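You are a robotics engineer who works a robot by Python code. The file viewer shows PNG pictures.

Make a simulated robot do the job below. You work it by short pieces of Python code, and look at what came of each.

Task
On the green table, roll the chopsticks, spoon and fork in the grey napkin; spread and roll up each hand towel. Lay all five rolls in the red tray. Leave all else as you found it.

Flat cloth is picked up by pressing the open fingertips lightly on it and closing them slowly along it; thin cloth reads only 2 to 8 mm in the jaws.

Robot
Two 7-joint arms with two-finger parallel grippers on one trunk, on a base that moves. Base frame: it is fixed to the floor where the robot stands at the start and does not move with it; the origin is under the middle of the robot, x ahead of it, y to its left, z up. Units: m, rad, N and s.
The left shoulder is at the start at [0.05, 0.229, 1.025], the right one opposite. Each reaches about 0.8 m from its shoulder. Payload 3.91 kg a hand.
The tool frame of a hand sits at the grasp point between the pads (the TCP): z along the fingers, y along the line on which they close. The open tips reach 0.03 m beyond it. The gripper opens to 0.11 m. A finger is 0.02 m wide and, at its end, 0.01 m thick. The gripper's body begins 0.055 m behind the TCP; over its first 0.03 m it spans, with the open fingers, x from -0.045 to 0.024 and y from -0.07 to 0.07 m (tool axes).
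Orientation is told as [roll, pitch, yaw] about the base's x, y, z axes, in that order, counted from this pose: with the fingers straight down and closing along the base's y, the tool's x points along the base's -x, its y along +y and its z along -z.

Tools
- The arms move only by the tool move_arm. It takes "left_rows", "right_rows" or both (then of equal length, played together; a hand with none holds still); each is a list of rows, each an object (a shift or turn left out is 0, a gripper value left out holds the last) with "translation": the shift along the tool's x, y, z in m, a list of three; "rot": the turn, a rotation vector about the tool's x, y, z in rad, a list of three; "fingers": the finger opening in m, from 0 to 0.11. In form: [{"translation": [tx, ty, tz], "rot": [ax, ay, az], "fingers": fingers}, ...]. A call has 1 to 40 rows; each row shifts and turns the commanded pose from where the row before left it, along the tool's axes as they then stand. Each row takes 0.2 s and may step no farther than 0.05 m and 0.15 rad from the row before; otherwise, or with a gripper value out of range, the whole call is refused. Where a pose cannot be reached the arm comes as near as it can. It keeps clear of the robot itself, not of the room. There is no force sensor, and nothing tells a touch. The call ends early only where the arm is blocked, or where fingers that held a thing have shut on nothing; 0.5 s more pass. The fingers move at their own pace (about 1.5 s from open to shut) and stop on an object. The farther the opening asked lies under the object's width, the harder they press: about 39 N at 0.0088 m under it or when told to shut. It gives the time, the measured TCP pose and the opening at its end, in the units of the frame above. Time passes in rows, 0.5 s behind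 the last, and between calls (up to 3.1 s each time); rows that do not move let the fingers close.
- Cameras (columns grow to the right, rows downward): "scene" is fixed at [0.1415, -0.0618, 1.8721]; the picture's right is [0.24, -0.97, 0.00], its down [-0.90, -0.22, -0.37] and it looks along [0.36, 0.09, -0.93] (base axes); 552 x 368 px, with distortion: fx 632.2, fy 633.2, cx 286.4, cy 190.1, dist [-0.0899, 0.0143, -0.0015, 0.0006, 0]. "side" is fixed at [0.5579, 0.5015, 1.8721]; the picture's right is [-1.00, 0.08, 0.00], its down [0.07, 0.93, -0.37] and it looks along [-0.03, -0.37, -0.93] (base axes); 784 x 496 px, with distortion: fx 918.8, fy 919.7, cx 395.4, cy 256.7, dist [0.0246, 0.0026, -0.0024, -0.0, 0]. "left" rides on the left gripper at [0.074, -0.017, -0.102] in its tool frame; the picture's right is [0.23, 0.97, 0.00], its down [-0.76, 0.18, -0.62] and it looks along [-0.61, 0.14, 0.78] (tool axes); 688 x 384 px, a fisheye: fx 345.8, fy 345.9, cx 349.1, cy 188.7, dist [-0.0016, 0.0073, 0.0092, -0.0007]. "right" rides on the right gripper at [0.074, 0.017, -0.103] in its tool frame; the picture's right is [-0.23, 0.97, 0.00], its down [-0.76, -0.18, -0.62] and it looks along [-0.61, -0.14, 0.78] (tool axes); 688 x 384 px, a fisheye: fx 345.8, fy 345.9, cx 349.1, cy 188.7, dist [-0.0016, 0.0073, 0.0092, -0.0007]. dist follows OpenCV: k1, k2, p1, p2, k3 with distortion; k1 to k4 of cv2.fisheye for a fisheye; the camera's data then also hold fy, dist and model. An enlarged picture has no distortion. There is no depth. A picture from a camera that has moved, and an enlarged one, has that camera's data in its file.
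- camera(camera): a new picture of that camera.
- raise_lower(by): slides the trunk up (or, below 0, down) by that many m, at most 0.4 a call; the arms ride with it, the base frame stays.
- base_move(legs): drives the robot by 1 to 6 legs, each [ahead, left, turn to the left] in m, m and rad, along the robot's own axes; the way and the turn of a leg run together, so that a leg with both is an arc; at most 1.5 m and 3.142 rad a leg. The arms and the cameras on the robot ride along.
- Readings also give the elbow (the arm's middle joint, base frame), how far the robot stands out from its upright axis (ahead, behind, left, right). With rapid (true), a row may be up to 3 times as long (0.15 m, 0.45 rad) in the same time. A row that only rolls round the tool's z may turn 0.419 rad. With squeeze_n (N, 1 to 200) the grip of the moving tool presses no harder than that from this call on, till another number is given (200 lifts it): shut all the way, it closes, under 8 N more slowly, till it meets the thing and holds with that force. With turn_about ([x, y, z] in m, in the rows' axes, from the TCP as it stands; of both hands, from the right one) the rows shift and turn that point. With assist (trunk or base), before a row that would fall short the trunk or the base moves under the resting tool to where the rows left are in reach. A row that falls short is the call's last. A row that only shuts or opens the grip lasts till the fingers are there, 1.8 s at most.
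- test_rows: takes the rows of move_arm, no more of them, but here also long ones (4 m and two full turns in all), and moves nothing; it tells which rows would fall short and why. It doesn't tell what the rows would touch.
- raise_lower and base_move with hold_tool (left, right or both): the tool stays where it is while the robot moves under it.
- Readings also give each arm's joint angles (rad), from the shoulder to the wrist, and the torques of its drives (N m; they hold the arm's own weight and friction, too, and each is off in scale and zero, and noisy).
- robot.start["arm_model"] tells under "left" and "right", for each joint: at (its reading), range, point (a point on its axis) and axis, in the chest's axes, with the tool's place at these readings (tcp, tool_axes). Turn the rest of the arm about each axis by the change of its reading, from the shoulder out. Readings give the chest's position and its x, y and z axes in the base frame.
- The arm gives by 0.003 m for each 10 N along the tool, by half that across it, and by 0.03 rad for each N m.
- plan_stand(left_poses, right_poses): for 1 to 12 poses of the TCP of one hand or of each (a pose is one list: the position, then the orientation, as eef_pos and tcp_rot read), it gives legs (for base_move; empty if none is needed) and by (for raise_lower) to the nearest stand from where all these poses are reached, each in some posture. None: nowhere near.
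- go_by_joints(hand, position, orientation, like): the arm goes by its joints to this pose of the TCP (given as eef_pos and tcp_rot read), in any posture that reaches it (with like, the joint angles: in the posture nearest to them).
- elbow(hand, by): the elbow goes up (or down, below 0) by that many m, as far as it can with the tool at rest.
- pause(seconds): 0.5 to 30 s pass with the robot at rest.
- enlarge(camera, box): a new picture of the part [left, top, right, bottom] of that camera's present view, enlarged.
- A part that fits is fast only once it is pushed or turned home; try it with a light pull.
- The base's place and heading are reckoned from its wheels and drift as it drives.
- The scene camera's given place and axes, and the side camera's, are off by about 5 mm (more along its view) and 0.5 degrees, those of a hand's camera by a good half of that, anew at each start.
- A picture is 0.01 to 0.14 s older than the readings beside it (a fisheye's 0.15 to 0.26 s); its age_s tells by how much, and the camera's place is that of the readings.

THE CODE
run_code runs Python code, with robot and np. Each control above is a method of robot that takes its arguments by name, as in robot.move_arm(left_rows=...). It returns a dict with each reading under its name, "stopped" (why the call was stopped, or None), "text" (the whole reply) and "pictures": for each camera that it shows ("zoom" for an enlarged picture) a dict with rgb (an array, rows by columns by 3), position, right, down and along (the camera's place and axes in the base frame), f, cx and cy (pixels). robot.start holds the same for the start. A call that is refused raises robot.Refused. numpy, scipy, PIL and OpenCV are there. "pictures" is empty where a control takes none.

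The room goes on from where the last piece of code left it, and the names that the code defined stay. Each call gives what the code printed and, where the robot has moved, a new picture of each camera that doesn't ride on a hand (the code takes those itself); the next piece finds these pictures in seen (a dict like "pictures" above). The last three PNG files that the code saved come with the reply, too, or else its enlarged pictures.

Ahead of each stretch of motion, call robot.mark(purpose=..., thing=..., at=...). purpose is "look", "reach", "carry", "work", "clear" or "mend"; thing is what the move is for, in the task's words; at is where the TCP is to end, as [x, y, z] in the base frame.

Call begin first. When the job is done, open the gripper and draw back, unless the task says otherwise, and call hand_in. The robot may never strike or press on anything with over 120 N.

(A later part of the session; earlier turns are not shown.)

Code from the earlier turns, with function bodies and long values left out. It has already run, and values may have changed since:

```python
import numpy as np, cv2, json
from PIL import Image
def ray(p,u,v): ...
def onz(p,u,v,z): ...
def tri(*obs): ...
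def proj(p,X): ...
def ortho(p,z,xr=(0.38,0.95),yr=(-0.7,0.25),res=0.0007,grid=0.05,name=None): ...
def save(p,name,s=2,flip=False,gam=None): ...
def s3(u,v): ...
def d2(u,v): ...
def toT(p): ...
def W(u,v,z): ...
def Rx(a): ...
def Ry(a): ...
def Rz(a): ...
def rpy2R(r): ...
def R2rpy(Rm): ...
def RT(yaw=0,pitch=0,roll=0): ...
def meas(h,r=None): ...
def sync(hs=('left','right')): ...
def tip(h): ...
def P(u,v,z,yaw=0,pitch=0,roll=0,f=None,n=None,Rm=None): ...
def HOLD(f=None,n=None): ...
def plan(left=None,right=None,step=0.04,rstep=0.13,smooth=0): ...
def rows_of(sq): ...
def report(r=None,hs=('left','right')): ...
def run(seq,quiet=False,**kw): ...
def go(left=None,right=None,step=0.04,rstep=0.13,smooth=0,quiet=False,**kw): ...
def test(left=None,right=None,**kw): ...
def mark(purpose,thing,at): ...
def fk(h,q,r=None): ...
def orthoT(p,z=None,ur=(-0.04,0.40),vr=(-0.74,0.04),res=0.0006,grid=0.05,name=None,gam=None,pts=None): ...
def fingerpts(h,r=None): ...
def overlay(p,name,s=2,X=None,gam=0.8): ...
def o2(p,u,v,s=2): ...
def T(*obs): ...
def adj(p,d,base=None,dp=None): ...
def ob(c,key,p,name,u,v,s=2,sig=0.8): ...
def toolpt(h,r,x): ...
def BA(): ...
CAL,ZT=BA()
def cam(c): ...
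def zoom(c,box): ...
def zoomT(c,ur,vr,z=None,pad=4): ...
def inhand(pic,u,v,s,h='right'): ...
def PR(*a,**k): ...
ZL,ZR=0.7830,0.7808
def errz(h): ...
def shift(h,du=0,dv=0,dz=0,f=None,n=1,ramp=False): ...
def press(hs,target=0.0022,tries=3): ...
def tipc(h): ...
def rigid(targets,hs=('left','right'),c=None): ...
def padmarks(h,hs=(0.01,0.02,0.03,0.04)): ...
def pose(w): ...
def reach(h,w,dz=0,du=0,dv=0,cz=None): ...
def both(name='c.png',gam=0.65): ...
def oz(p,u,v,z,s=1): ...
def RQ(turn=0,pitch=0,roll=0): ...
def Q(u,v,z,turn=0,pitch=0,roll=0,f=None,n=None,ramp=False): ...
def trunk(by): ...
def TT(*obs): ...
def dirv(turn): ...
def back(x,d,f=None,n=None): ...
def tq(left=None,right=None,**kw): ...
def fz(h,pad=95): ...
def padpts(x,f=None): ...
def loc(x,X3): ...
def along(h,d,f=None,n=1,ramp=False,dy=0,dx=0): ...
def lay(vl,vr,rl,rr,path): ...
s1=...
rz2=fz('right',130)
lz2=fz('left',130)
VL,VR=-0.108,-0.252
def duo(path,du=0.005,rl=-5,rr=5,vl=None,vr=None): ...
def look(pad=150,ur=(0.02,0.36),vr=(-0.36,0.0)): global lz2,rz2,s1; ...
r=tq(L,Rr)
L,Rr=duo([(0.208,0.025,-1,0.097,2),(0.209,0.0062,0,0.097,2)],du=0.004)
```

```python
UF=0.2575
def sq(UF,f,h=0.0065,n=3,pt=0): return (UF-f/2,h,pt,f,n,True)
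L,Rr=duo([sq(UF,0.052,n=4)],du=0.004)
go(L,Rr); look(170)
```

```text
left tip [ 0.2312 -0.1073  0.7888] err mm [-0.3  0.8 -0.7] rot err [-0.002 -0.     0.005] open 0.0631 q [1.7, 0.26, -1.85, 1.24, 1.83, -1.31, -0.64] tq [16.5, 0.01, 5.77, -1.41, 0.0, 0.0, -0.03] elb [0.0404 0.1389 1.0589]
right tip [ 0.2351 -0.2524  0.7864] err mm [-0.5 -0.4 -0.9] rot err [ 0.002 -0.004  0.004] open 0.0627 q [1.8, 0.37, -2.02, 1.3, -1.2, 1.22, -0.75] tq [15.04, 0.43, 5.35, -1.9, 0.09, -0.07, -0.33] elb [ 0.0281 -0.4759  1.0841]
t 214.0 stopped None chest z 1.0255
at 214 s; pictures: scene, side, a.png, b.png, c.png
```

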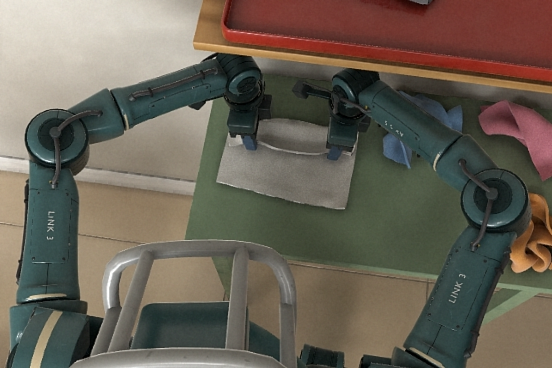

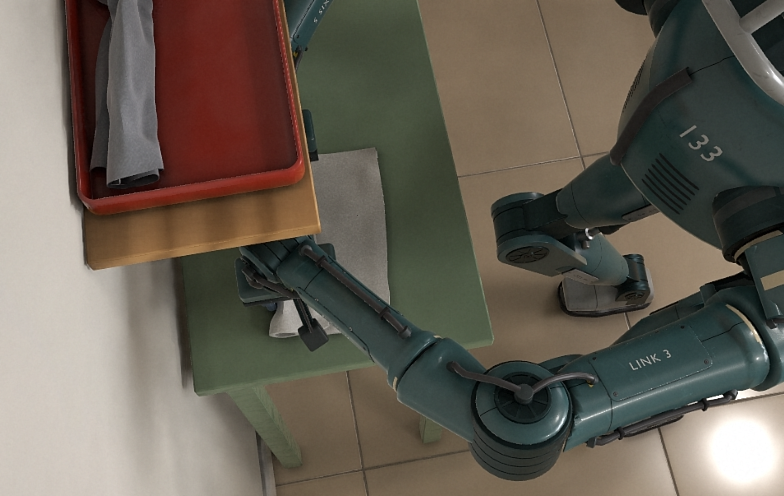

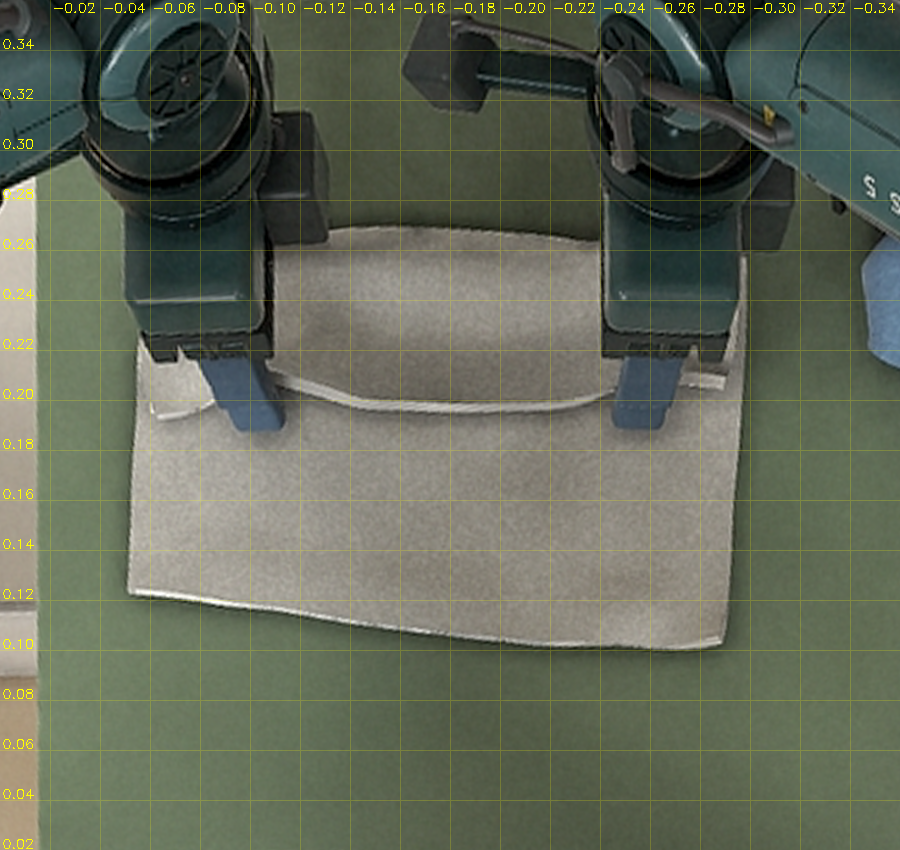

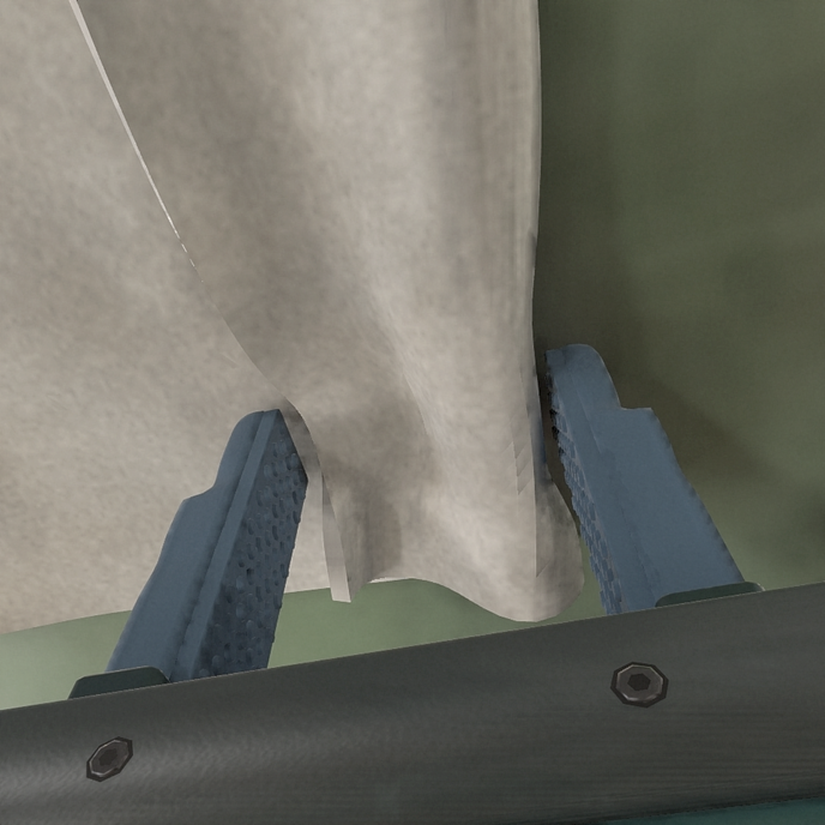

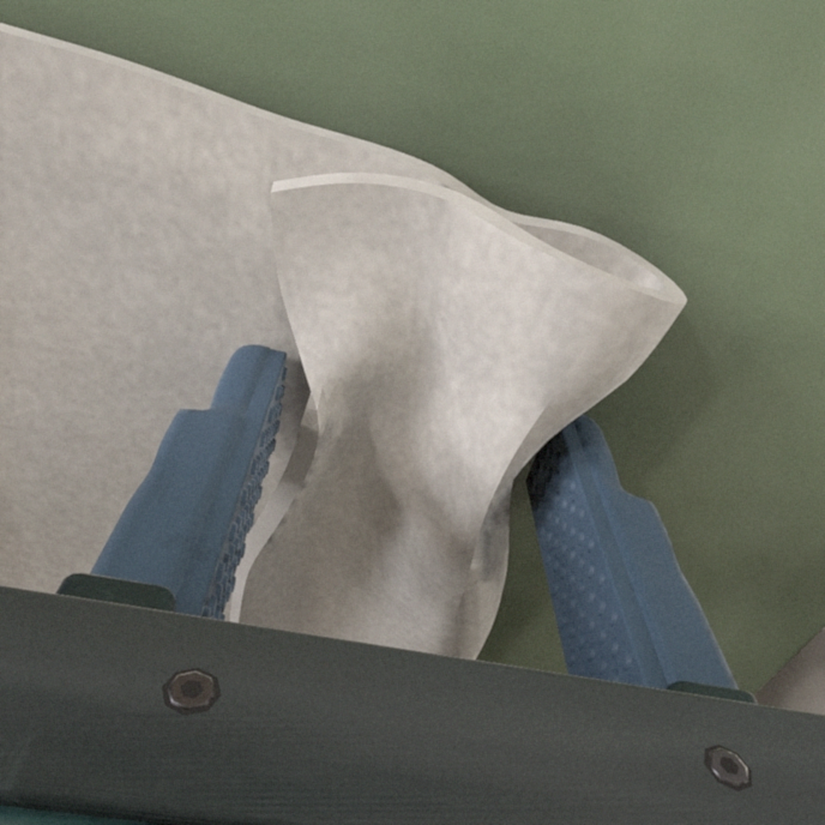

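```python
mark('mend','white hand towel',W(0.215,-0.252,0.817))
print(robot.camera(camera='left').get('left_opening'))
L,Rr=duo([(0.216,0.0058,0,0.108,5,True)],du=0.004)
go(L,Rr,squeeze_n=200); look(215)
```

```text
None
left tip [ 0.2159 -0.1079  0.7882] err mm [-0.1  0.1 -0.6] rot err [-0.002 -0.     0.005] open 0.1081 q [1.73, 0.29, -1.88, 1.32, 1.83, -1.28, -0.59] tq [16.7, 0.5, 5.84, -1.44, -0.03, 0.05, 0.01] elb [0.0369 0.1462 1.0671]
right tip [ 0.2204 -0.2529  0.786 ] err mm [ 0.3 -0.9 -0.6] rot err [ 0.002 -0.004  0.002] open 0.1079 q [1.82, 0.4, -2.02, 1.39, -1.22, 1.2, -0.7] tq [15.18, 0.81, 5.36, -1.08, -0.1, -0.19, -0.2] elb [ 0.024  -0.4844  1.0879]
t 215.8 stopped None chest z 1.0259
at 216 s; pictures: scene, side, a.png, b.png, c.png
```

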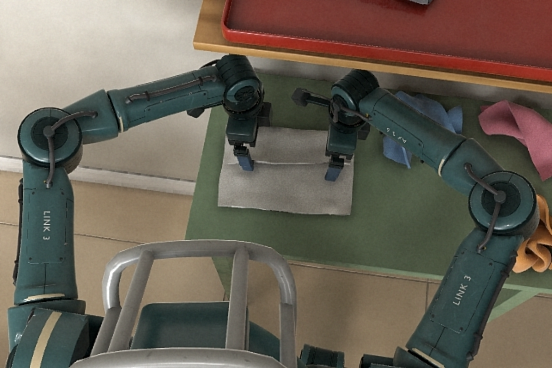

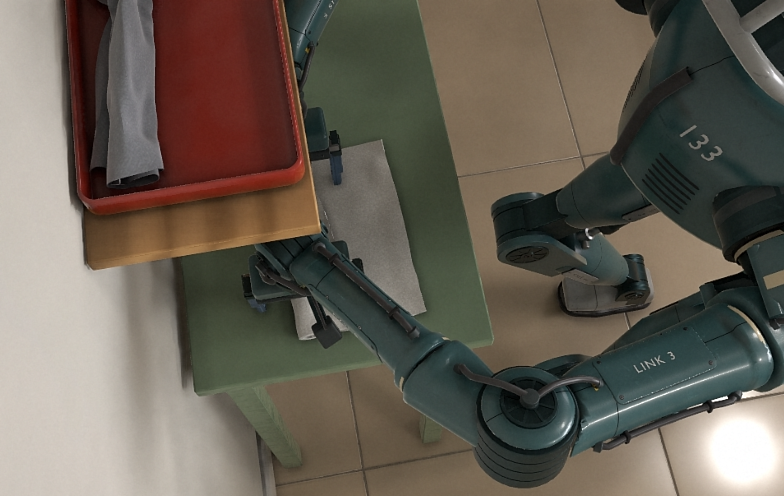

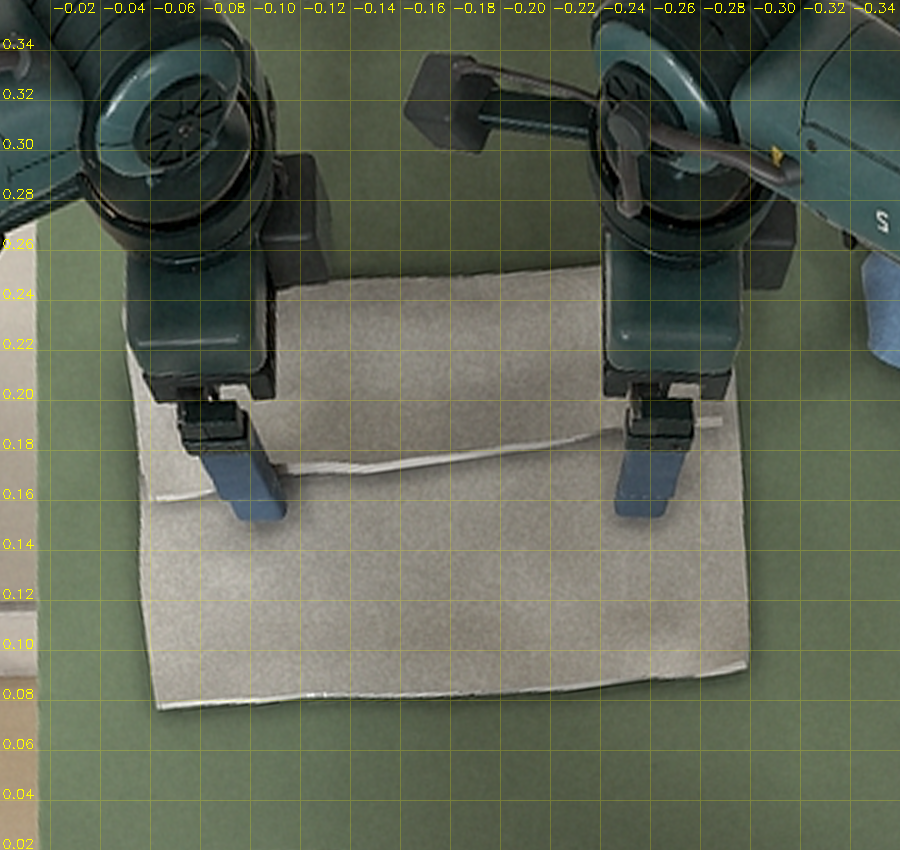

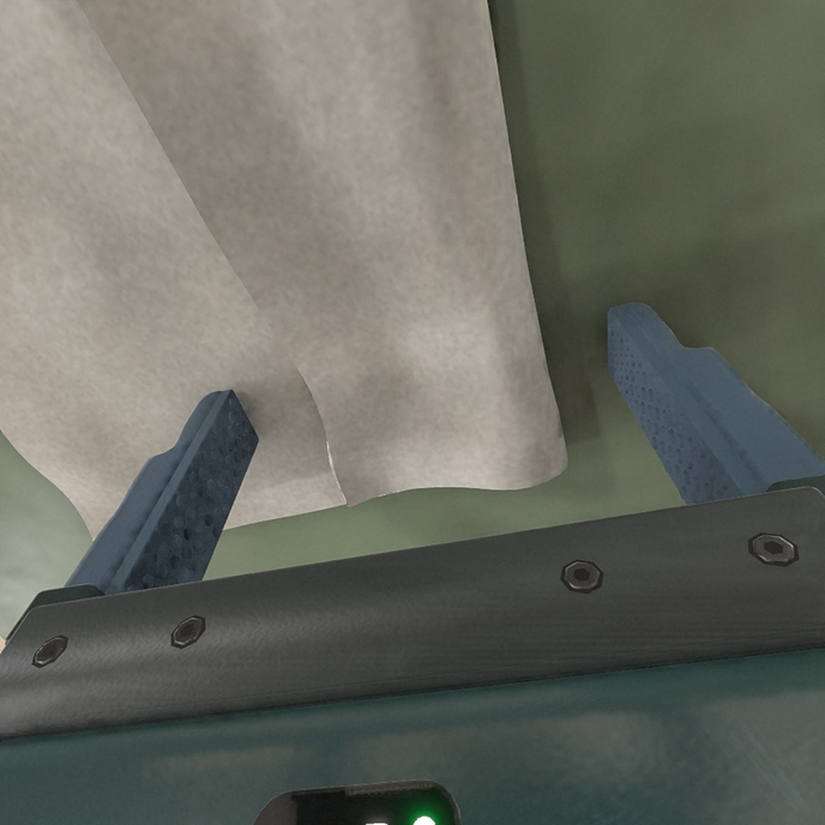

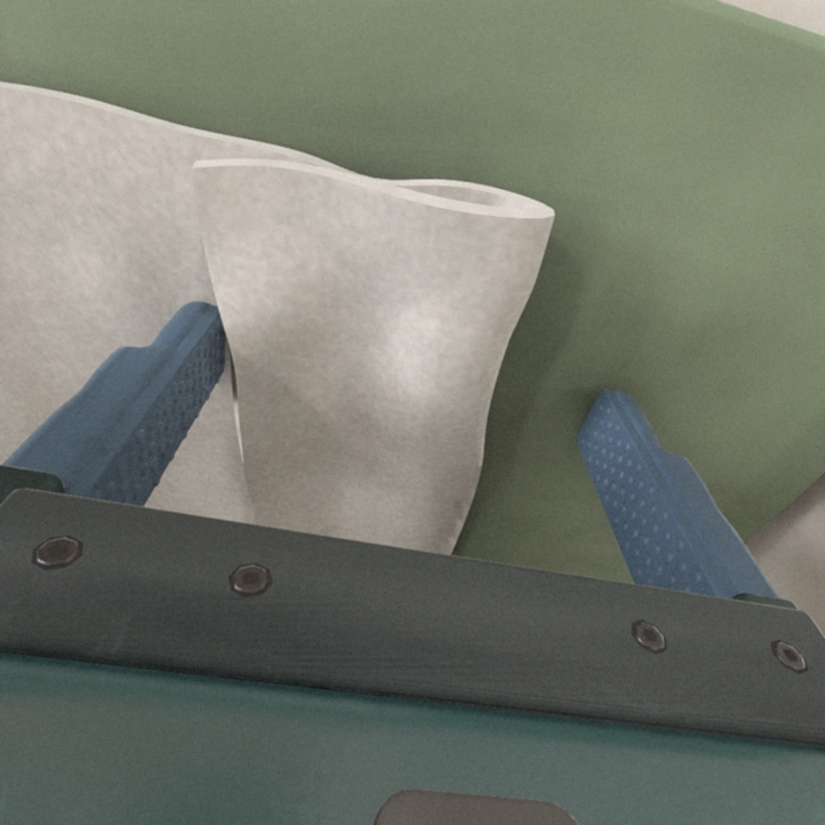

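```python
mark('work','white hand towel',W(0.255,-0.252,0.818))
L=[Q(0.215,VL,ZL+0.009,0,0,-5,f=0.105,n=1),Q(0.262-0.02,VL,ZL+0.009,0,0,-5,f=0.04,n=6,ramp=True)]
Rr=[Q(0.222,VR,ZR+0.007,0,0,5,f=0.102,n=1),Q(0.272-0.02,VR,ZR+0.007,0,0,5,f=0.04,n=6,ramp=True)]
go(L,Rr); look(170)
```

```text
left tip [ 0.2414 -0.1079  0.7914] err mm [-0.5  0.2 -0.6] rot err [-0.002  0.003  0.005] open 0.0401 q [1.7, 0.24, -1.85, 1.17, 1.85, -1.32, -0.68] tq [16.81, 0.18, 5.64, -1.18, -0.08, 0.05, 0.01] elb [0.0417 0.1307 1.06  ]
right tip [ 0.2518 -0.2521  0.7872] err mm [-0.2 -0.  -0.6] rot err [-0.003 -0.     0.005] open 0.0401 q [1.77, 0.33, -2.0, 1.2, -1.19, 1.25, -0.8] tq [15.75, 0.2, 5.46, -1.57, 0.02, -0.04, -0.27] elb [ 0.0331 -0.4642  1.077 ]
t 217.6 stopped None chest z 1.0259
at 218 s; pictures: scene, side, a.png, b.png, c.png
```

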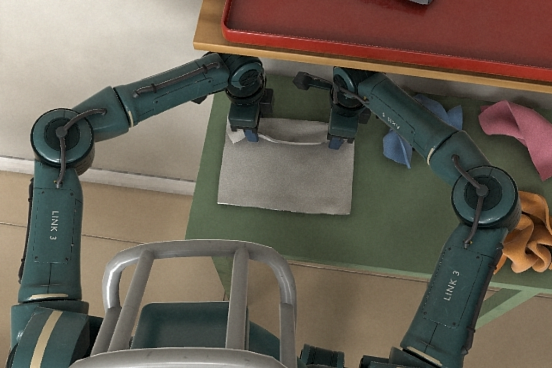

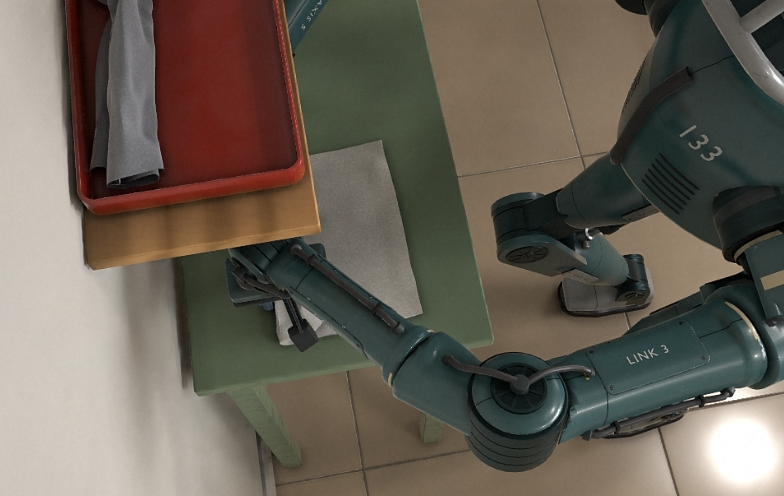

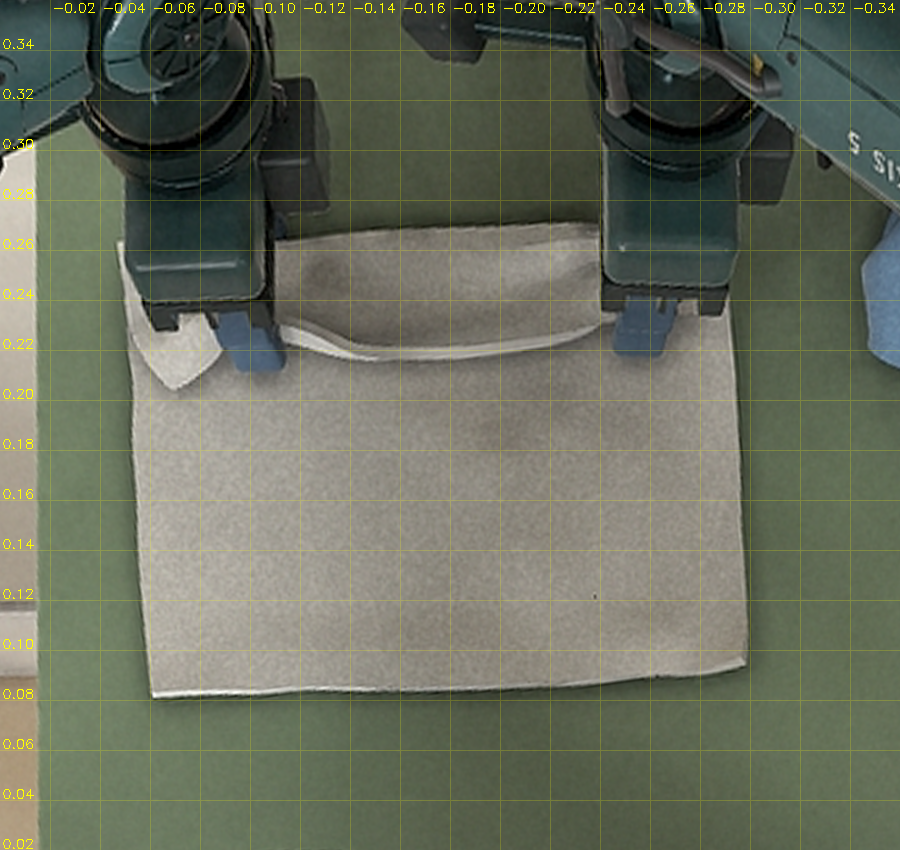

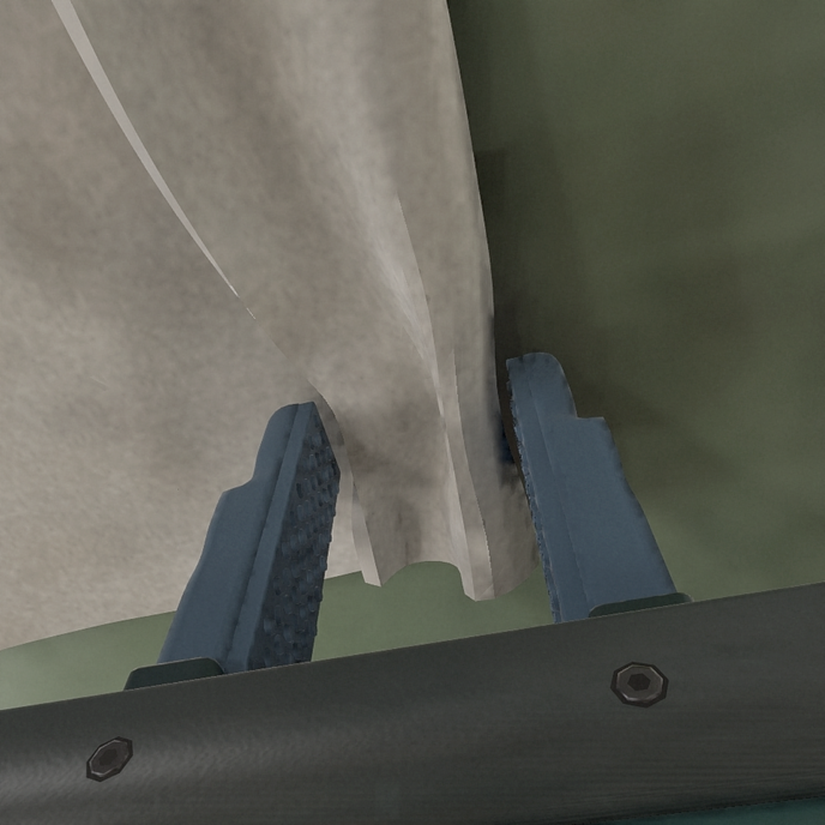

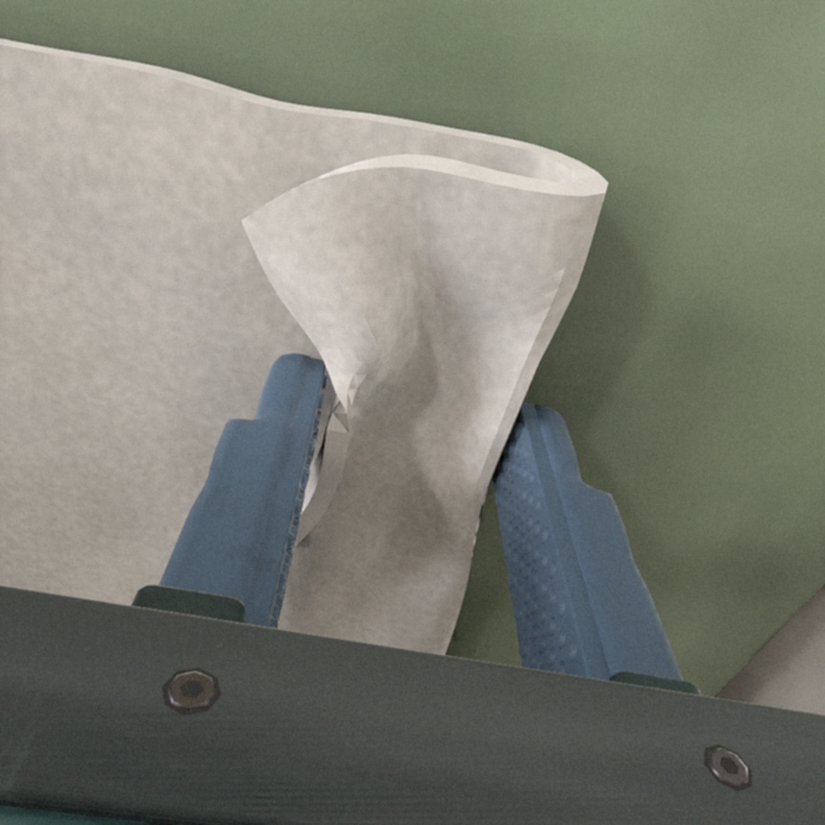

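```python
L=[Q(0.234,VL,ZL+0.009,0,0,-5,f=0.06,n=2,ramp=True),Q(0.236,VL,ZL+0.026,0,0,-5,f=0.06,n=2),Q(0.246,VL,ZL+0.028,0,0,-5,f=0.046,n=2,ramp=True)]
Rr=[Q(0.244,VR,ZR+0.007,0,0,5,f=0.06,n=2,ramp=True),Q(0.246,VR,ZR+0.026,0,0,5,f=0.06,n=2),Q(0.255,VR,ZR+0.028,0,0,5,f=0.046,n=2,ramp=True)]
go(L,Rr); look(170)
s2=zoom('side',[250,290,350,360]); overlay(s2,'d.png',1.2)
im=[Image.open(n) for n in ('b.png','c.png')]; Image.fromarray(np.hstack([np.array(i) for i in im])).save('b.png'); Image.open('a.png').copy().save('a.png')
```

```text
left tip [ 0.2456 -0.1068  0.8103] err mm [-0.4  1.2 -0.7] rot err [-0.002  0.002  0.005] open 0.046 q [1.72, 0.23, -1.83, 1.15, 1.86, -1.36, -0.7] tq [16.83, 0.6, 5.68, -1.1, -0.04, 0.05, 0.0] elb [0.0406 0.1296 1.0661]
right tip [ 0.2549 -0.2518  0.8077] err mm [-0.2  0.2 -1.1] rot err [-0.001 -0.002  0.005] open 0.0458 q [1.82, 0.32, -2.01, 1.18, -1.15, 1.28, -0.82] tq [16.52, 0.96, 5.16, -1.5, -0.08, -0.05, -0.2] elb [ 0.0302 -0.4619  1.0889]
t 219.3 stopped None chest z 1.0251
at 219 s; pictures: scene, side, d.png, b.png, a.png
```

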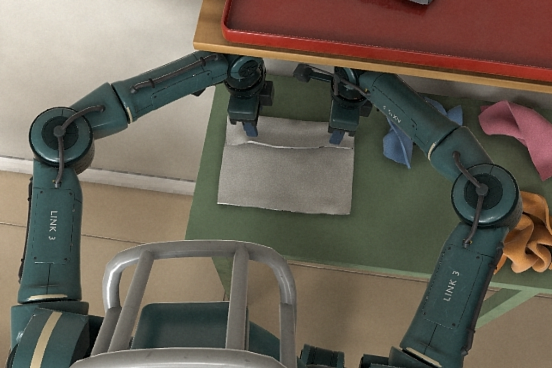

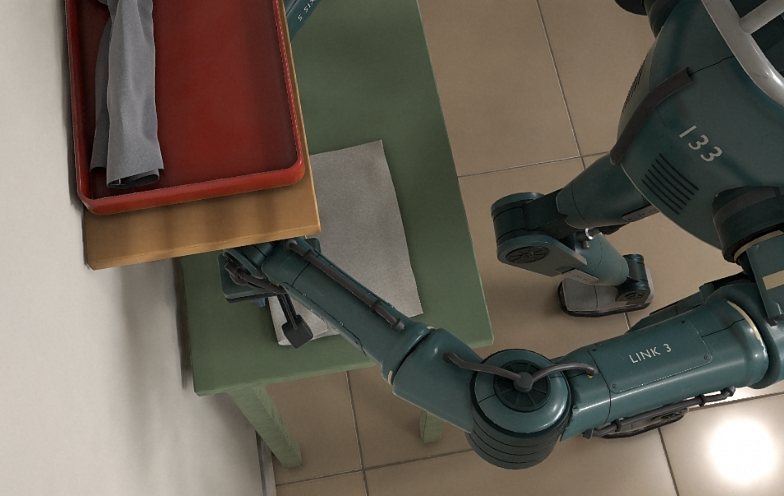

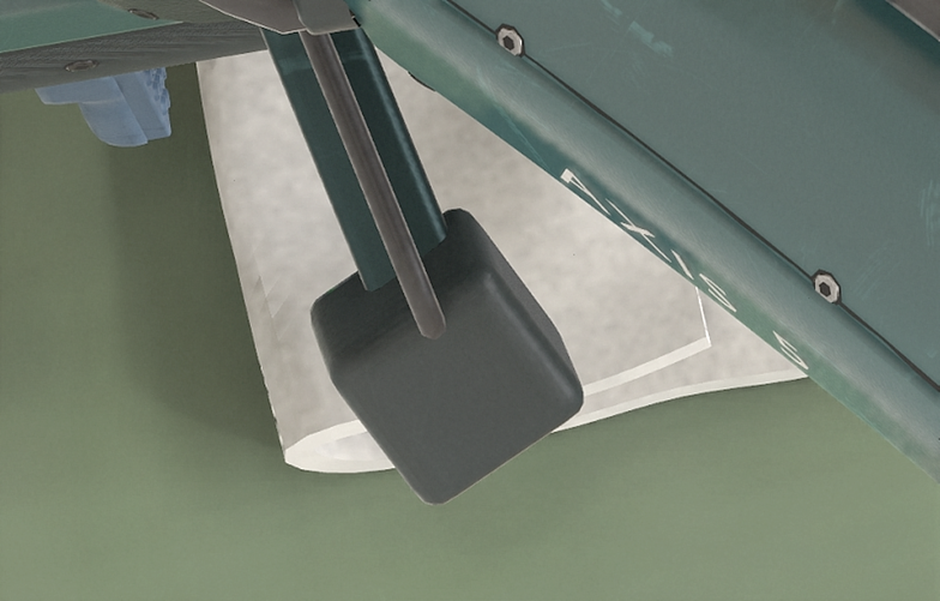

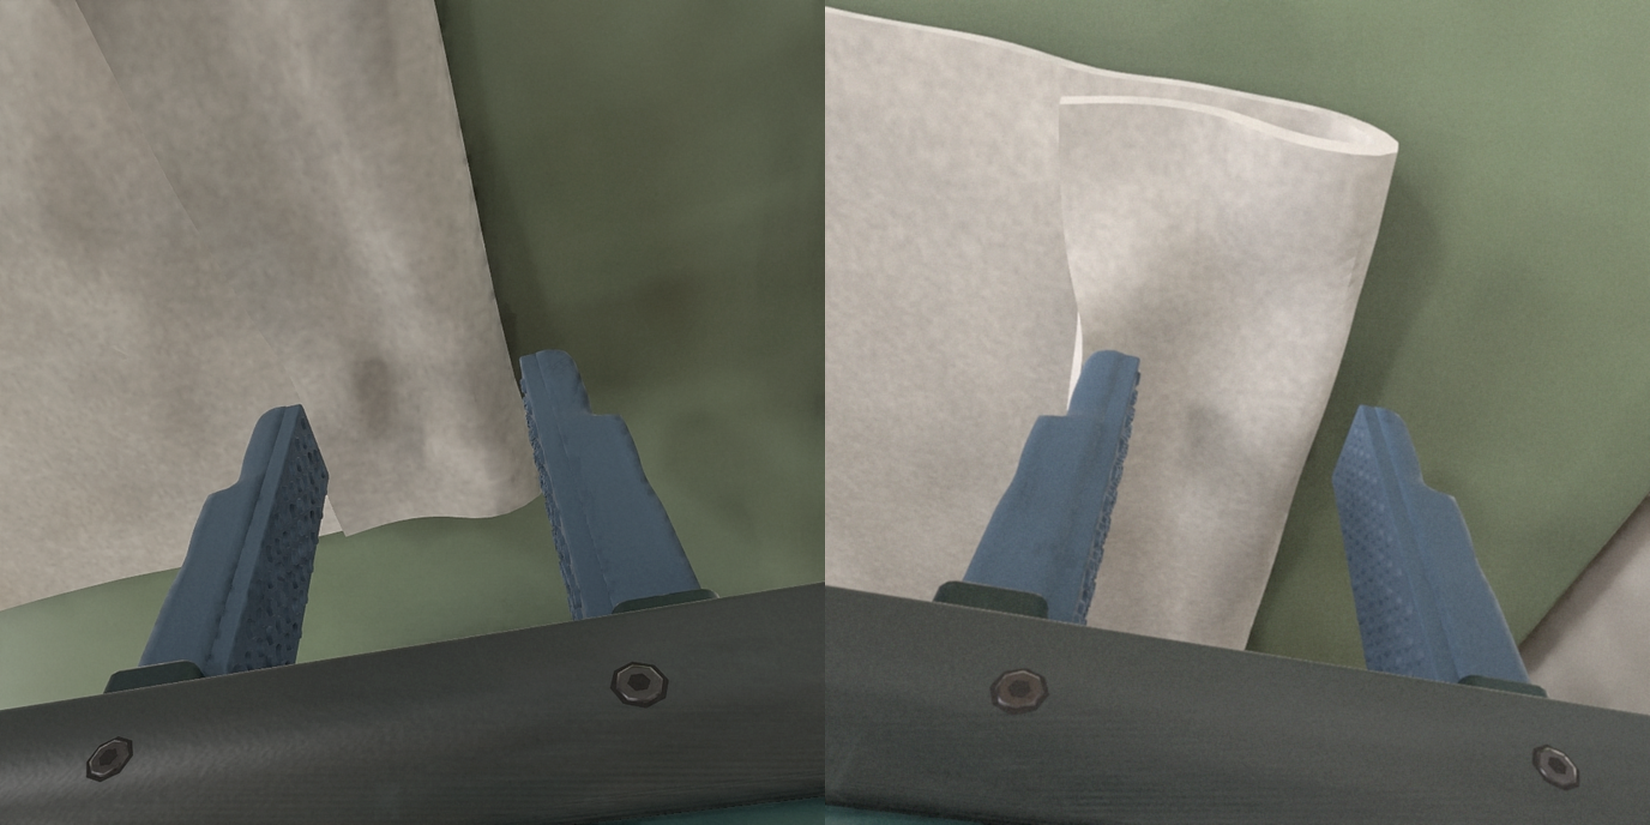

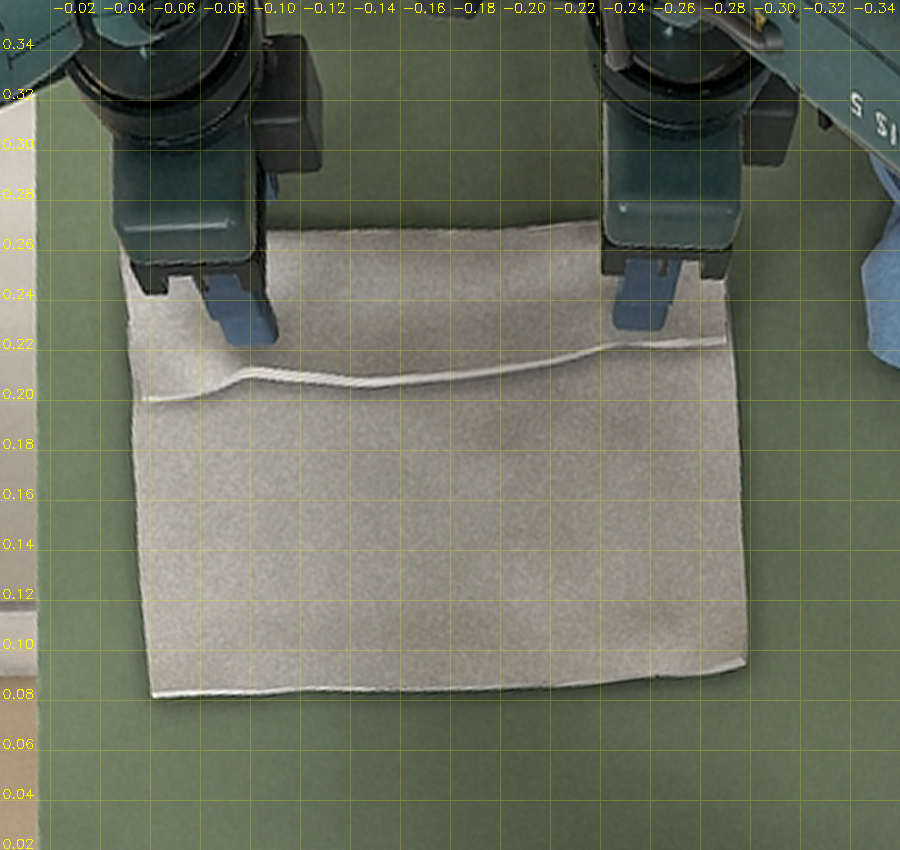

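```python
print([oz(lz2,*p,ZL+0.011,1.2).tolist() for p in [(255,330),(520,340),(487,440)]],[oz(rz2,*p,ZR+0.011,1.2).tolist() for p in [(300,400),(495,300),(515,380)]])
def two(pl_,pr_):
    """rows for left and right: (u,h,pitch,f,n[,ramp])"""
    L=[Q(p[0],VL,ZL+p[1],0,p[2],-5,f=p[3],n=p[4],ramp=len(p)>5 and p[5]) for p in pl_]
    Rr=[Q(p[0],VR,ZR+p[1],0,p[2],5,f=p[3],n=p[4],ramp=len(p)>5 and p[5]) for p in pr_]
    return L,Rr
def crest(UF,f0=0.039,h=0.010): return [(UF-f0/2,h,8,f0,2),(UF-0.008,h+0.002,6,0.016,3,True)]
L,Rr=two(crest(0.267,h=0.011),crest(0.278,h=0.010))
go(L,Rr); look(140)
```

```text
[[0.2078, -0.1035, 0.794], [0.2659, -0.0917, 0.794], [0.2671, -0.12, 0.794]] [[0.2264, -0.2488, 0.7918], [0.2764, -0.2355, 0.7918], [0.278, -0.2551, 0.7918]]
left tip [ 0.2585 -0.1067  0.795 ] err mm [-0.5  1.3 -1. ] rot err [-0.    -0.     0.006] open 0.0158 q [1.67, 0.13, -1.84, 0.89, 1.94, -1.45, -0.85] tq [18.2, 0.02, 4.6, -1.22, 0.07, 0.01, -0.01] elb [0.0464 0.0971 1.0499]
right tip [ 0.2704 -0.2522  0.7926] err mm [ 0.5 -0.2 -0.2] rot err [-0.001  0.003  0.005] open 0.0156 q [1.72, 0.21, -1.98, 0.89, -1.08, 1.41, -0.98] tq [16.49, 0.69, 4.19, -1.91, -0.01, -0.13, -0.33] elb [ 0.0426 -0.4271  1.0629]
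t 220.7 stopped None chest z 1.0256
at 221 s; pictures: scene, side, a.png, b.png, c.png
```

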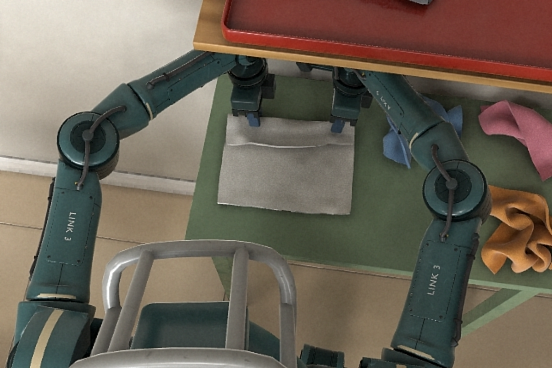

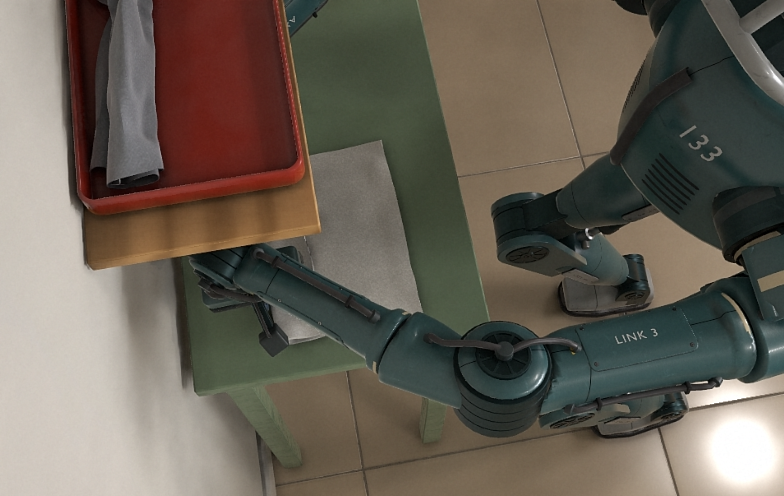

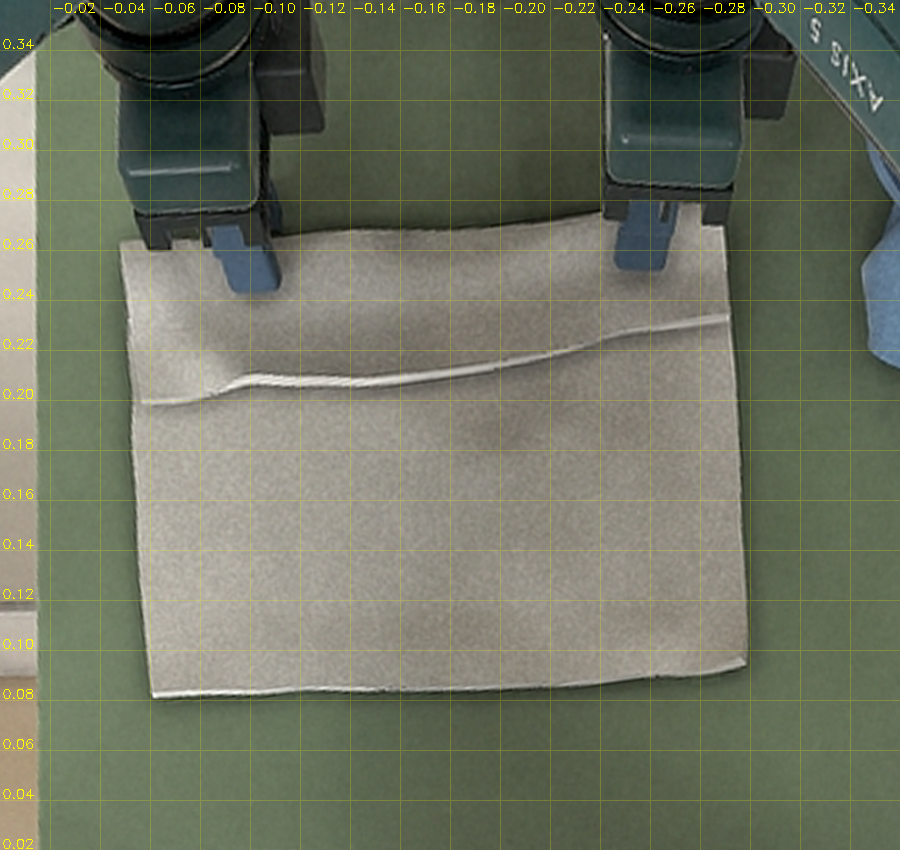

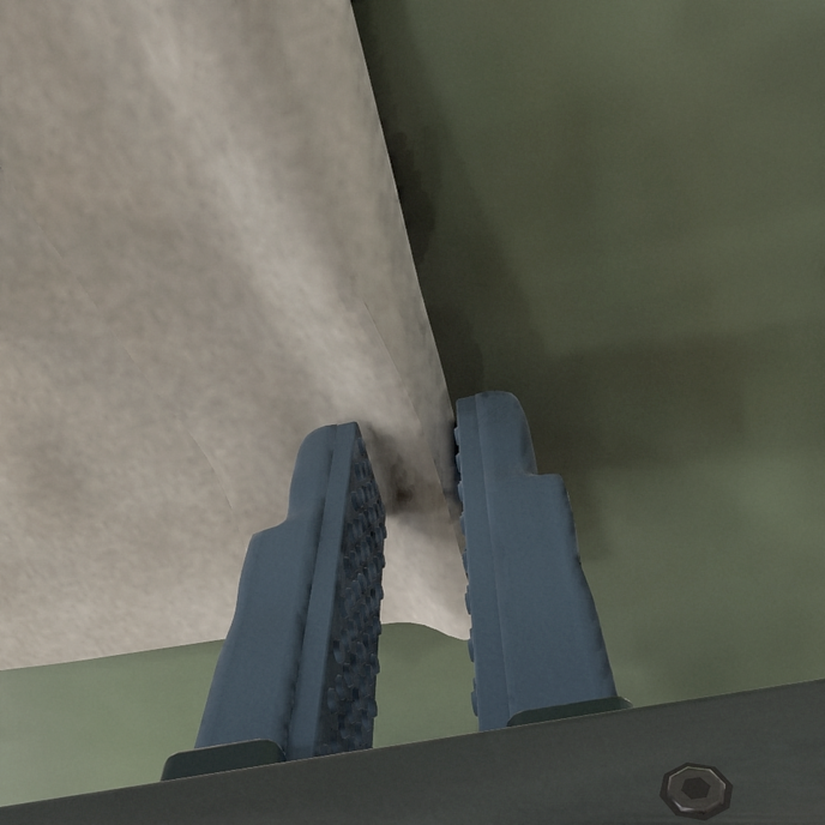

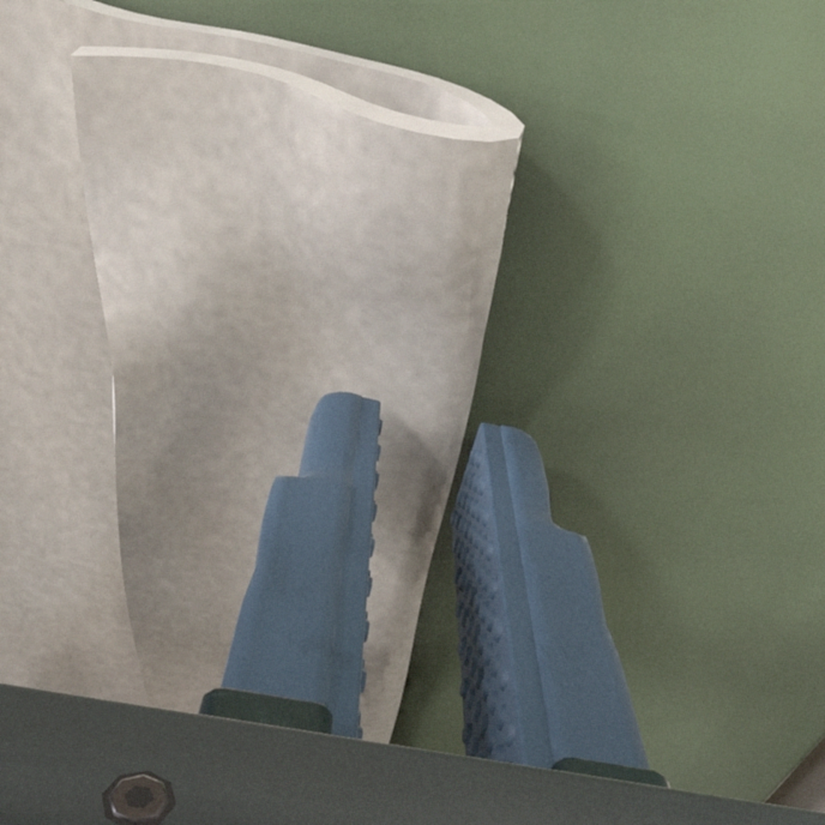

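```python
def crest(UF,f0=0.036,h=0.004): return [(UF-f0/2,0.014,5,f0,2,True),(UF-f0/2,h,4,f0,2),(UF-0.009,h+0.0005,4,0.018,3,True)]
L,Rr=two(crest(0.268,h=0.0045),crest(0.279,h=0.004))
go(L,Rr); look(140)
```

```text
left tip [ 0.2581 -0.107   0.7891] err mm [-0.8  1.1  1.1] rot err [-0.005  0.004  0.005] open 0.0175 q [1.66, 0.15, -1.84, 0.94, 1.92, -1.41, -0.82] tq [15.95, 0.27, 4.23, -1.71, -0.28, 0.02, -0.07] elb [0.046  0.1042 1.0478]
right tip [ 0.2699 -0.2526  0.7863] err mm [-0.1 -0.5  1. ] rot err [-0.002  0.001  0.006] open 0.0181 q [1.72, 0.23, -1.99, 0.96, -1.11, 1.36, -0.94] tq [15.14, 0.54, 3.77, -1.78, -0.25, -0.17, -0.24] elb [ 0.0411 -0.4358  1.064 ]
t 222.4 stopped None chest z 1.0257
at 222 s; pictures: scene, side, a.png, b.png, c.png
```

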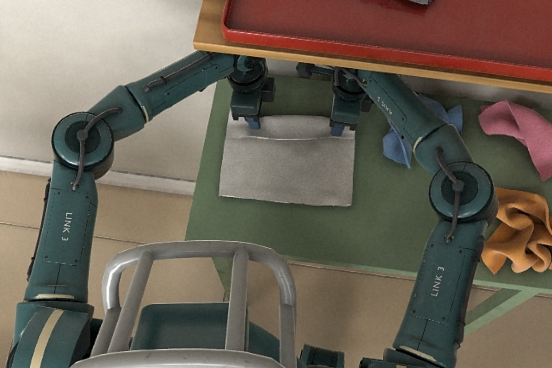

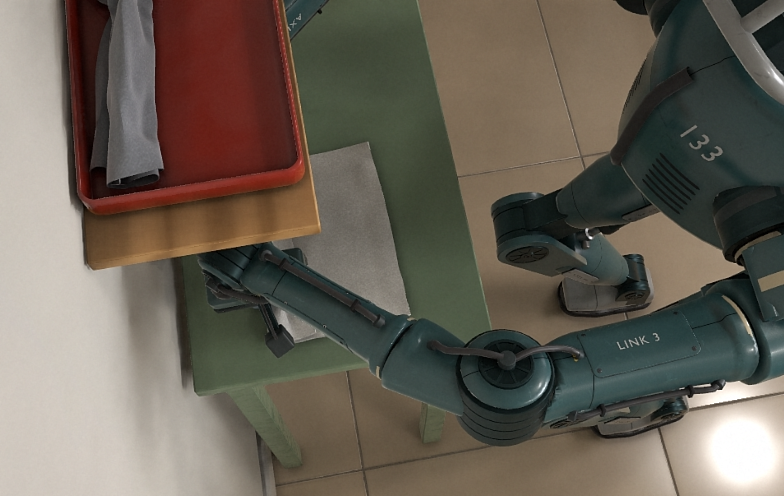

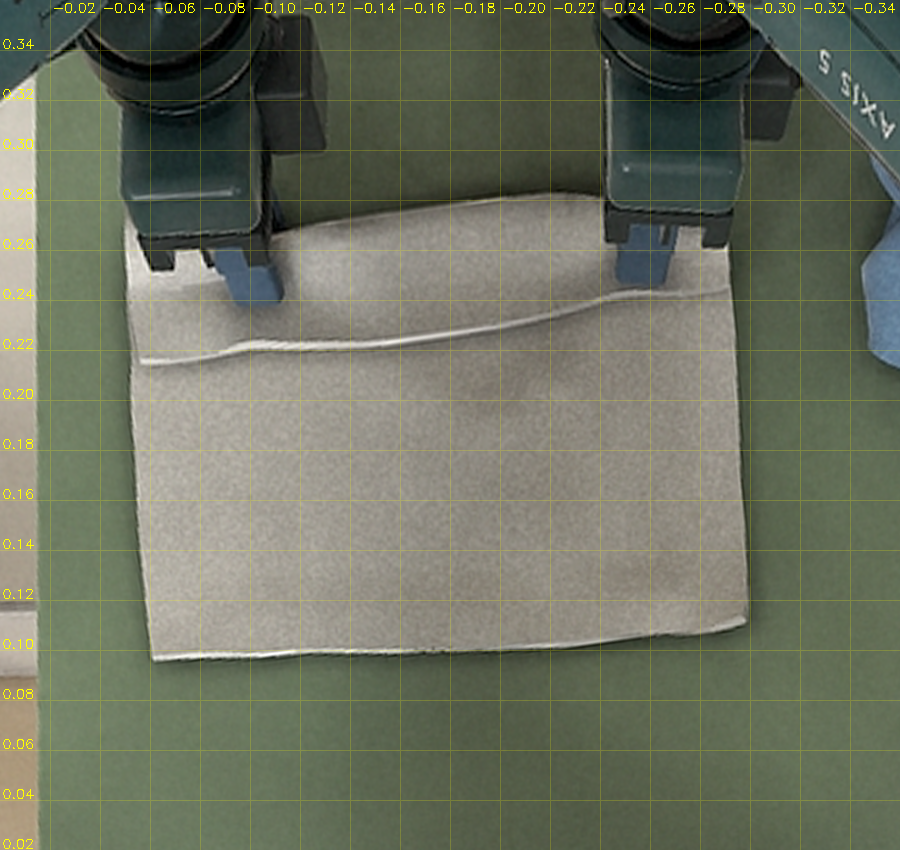

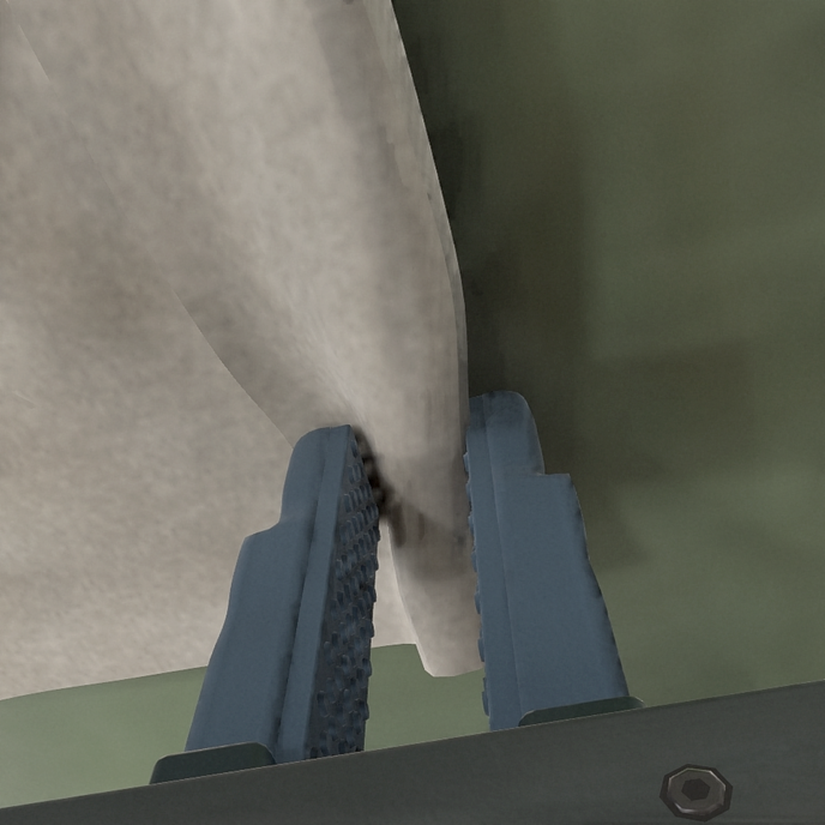

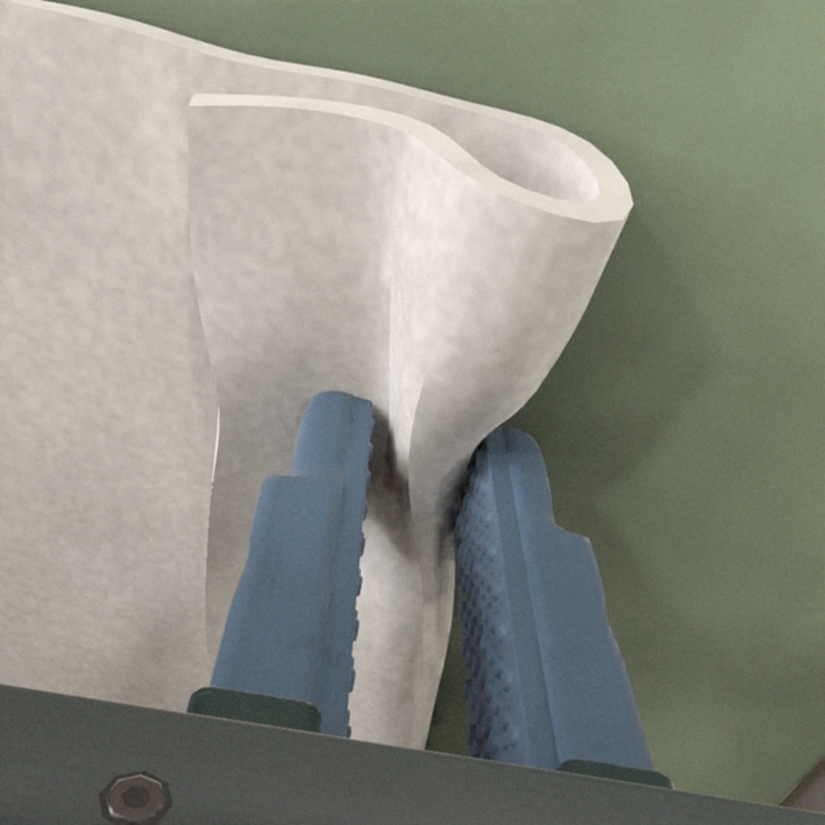

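```python
pl_=[(0.222,0.0048,2,None,3),(0.222,0.016,0,0.035,1),(0.215,0.027,0,0.075,3,True),(0.211,0.009,0,0.075,2)]
pr_=[(0.228,0.0043,2,None,3),(0.228,0.016,0,0.035,1),(0.227,0.027,0,0.075,3,True),(0.227,0.0075,0,0.075,2)]
L,Rr=two(pl_,pr_); go(L,Rr); look(180)
```

```text
left tip [ 0.2104 -0.1073  0.7914] err mm [-0.6  0.6 -0.6] rot err [0.003 0.002 0.005] open 0.0749 q [1.73, 0.3, -1.87, 1.35, 1.83, -1.29, -0.57] tq [16.76, 0.53, 6.03, -1.28, -0.03, 0.03, 0.01] elb [0.0363 0.1494 1.069 ]
right tip [ 0.227  -0.2528  0.7873] err mm [-0.1 -0.8 -1. ] rot err [-0.001 -0.002  0.003] open 0.0752 q [1.82, 0.38, -2.04, 1.35, -1.19, 1.2, -0.72] tq [15.95, 0.98, 5.88, -1.24, -0.05, -0.18, -0.22] elb [ 0.0257 -0.4796  1.0901]
t 224.6 stopped None chest z 1.0264
at 225 s; pictures: scene, side, a.png, b.png, c.png
```

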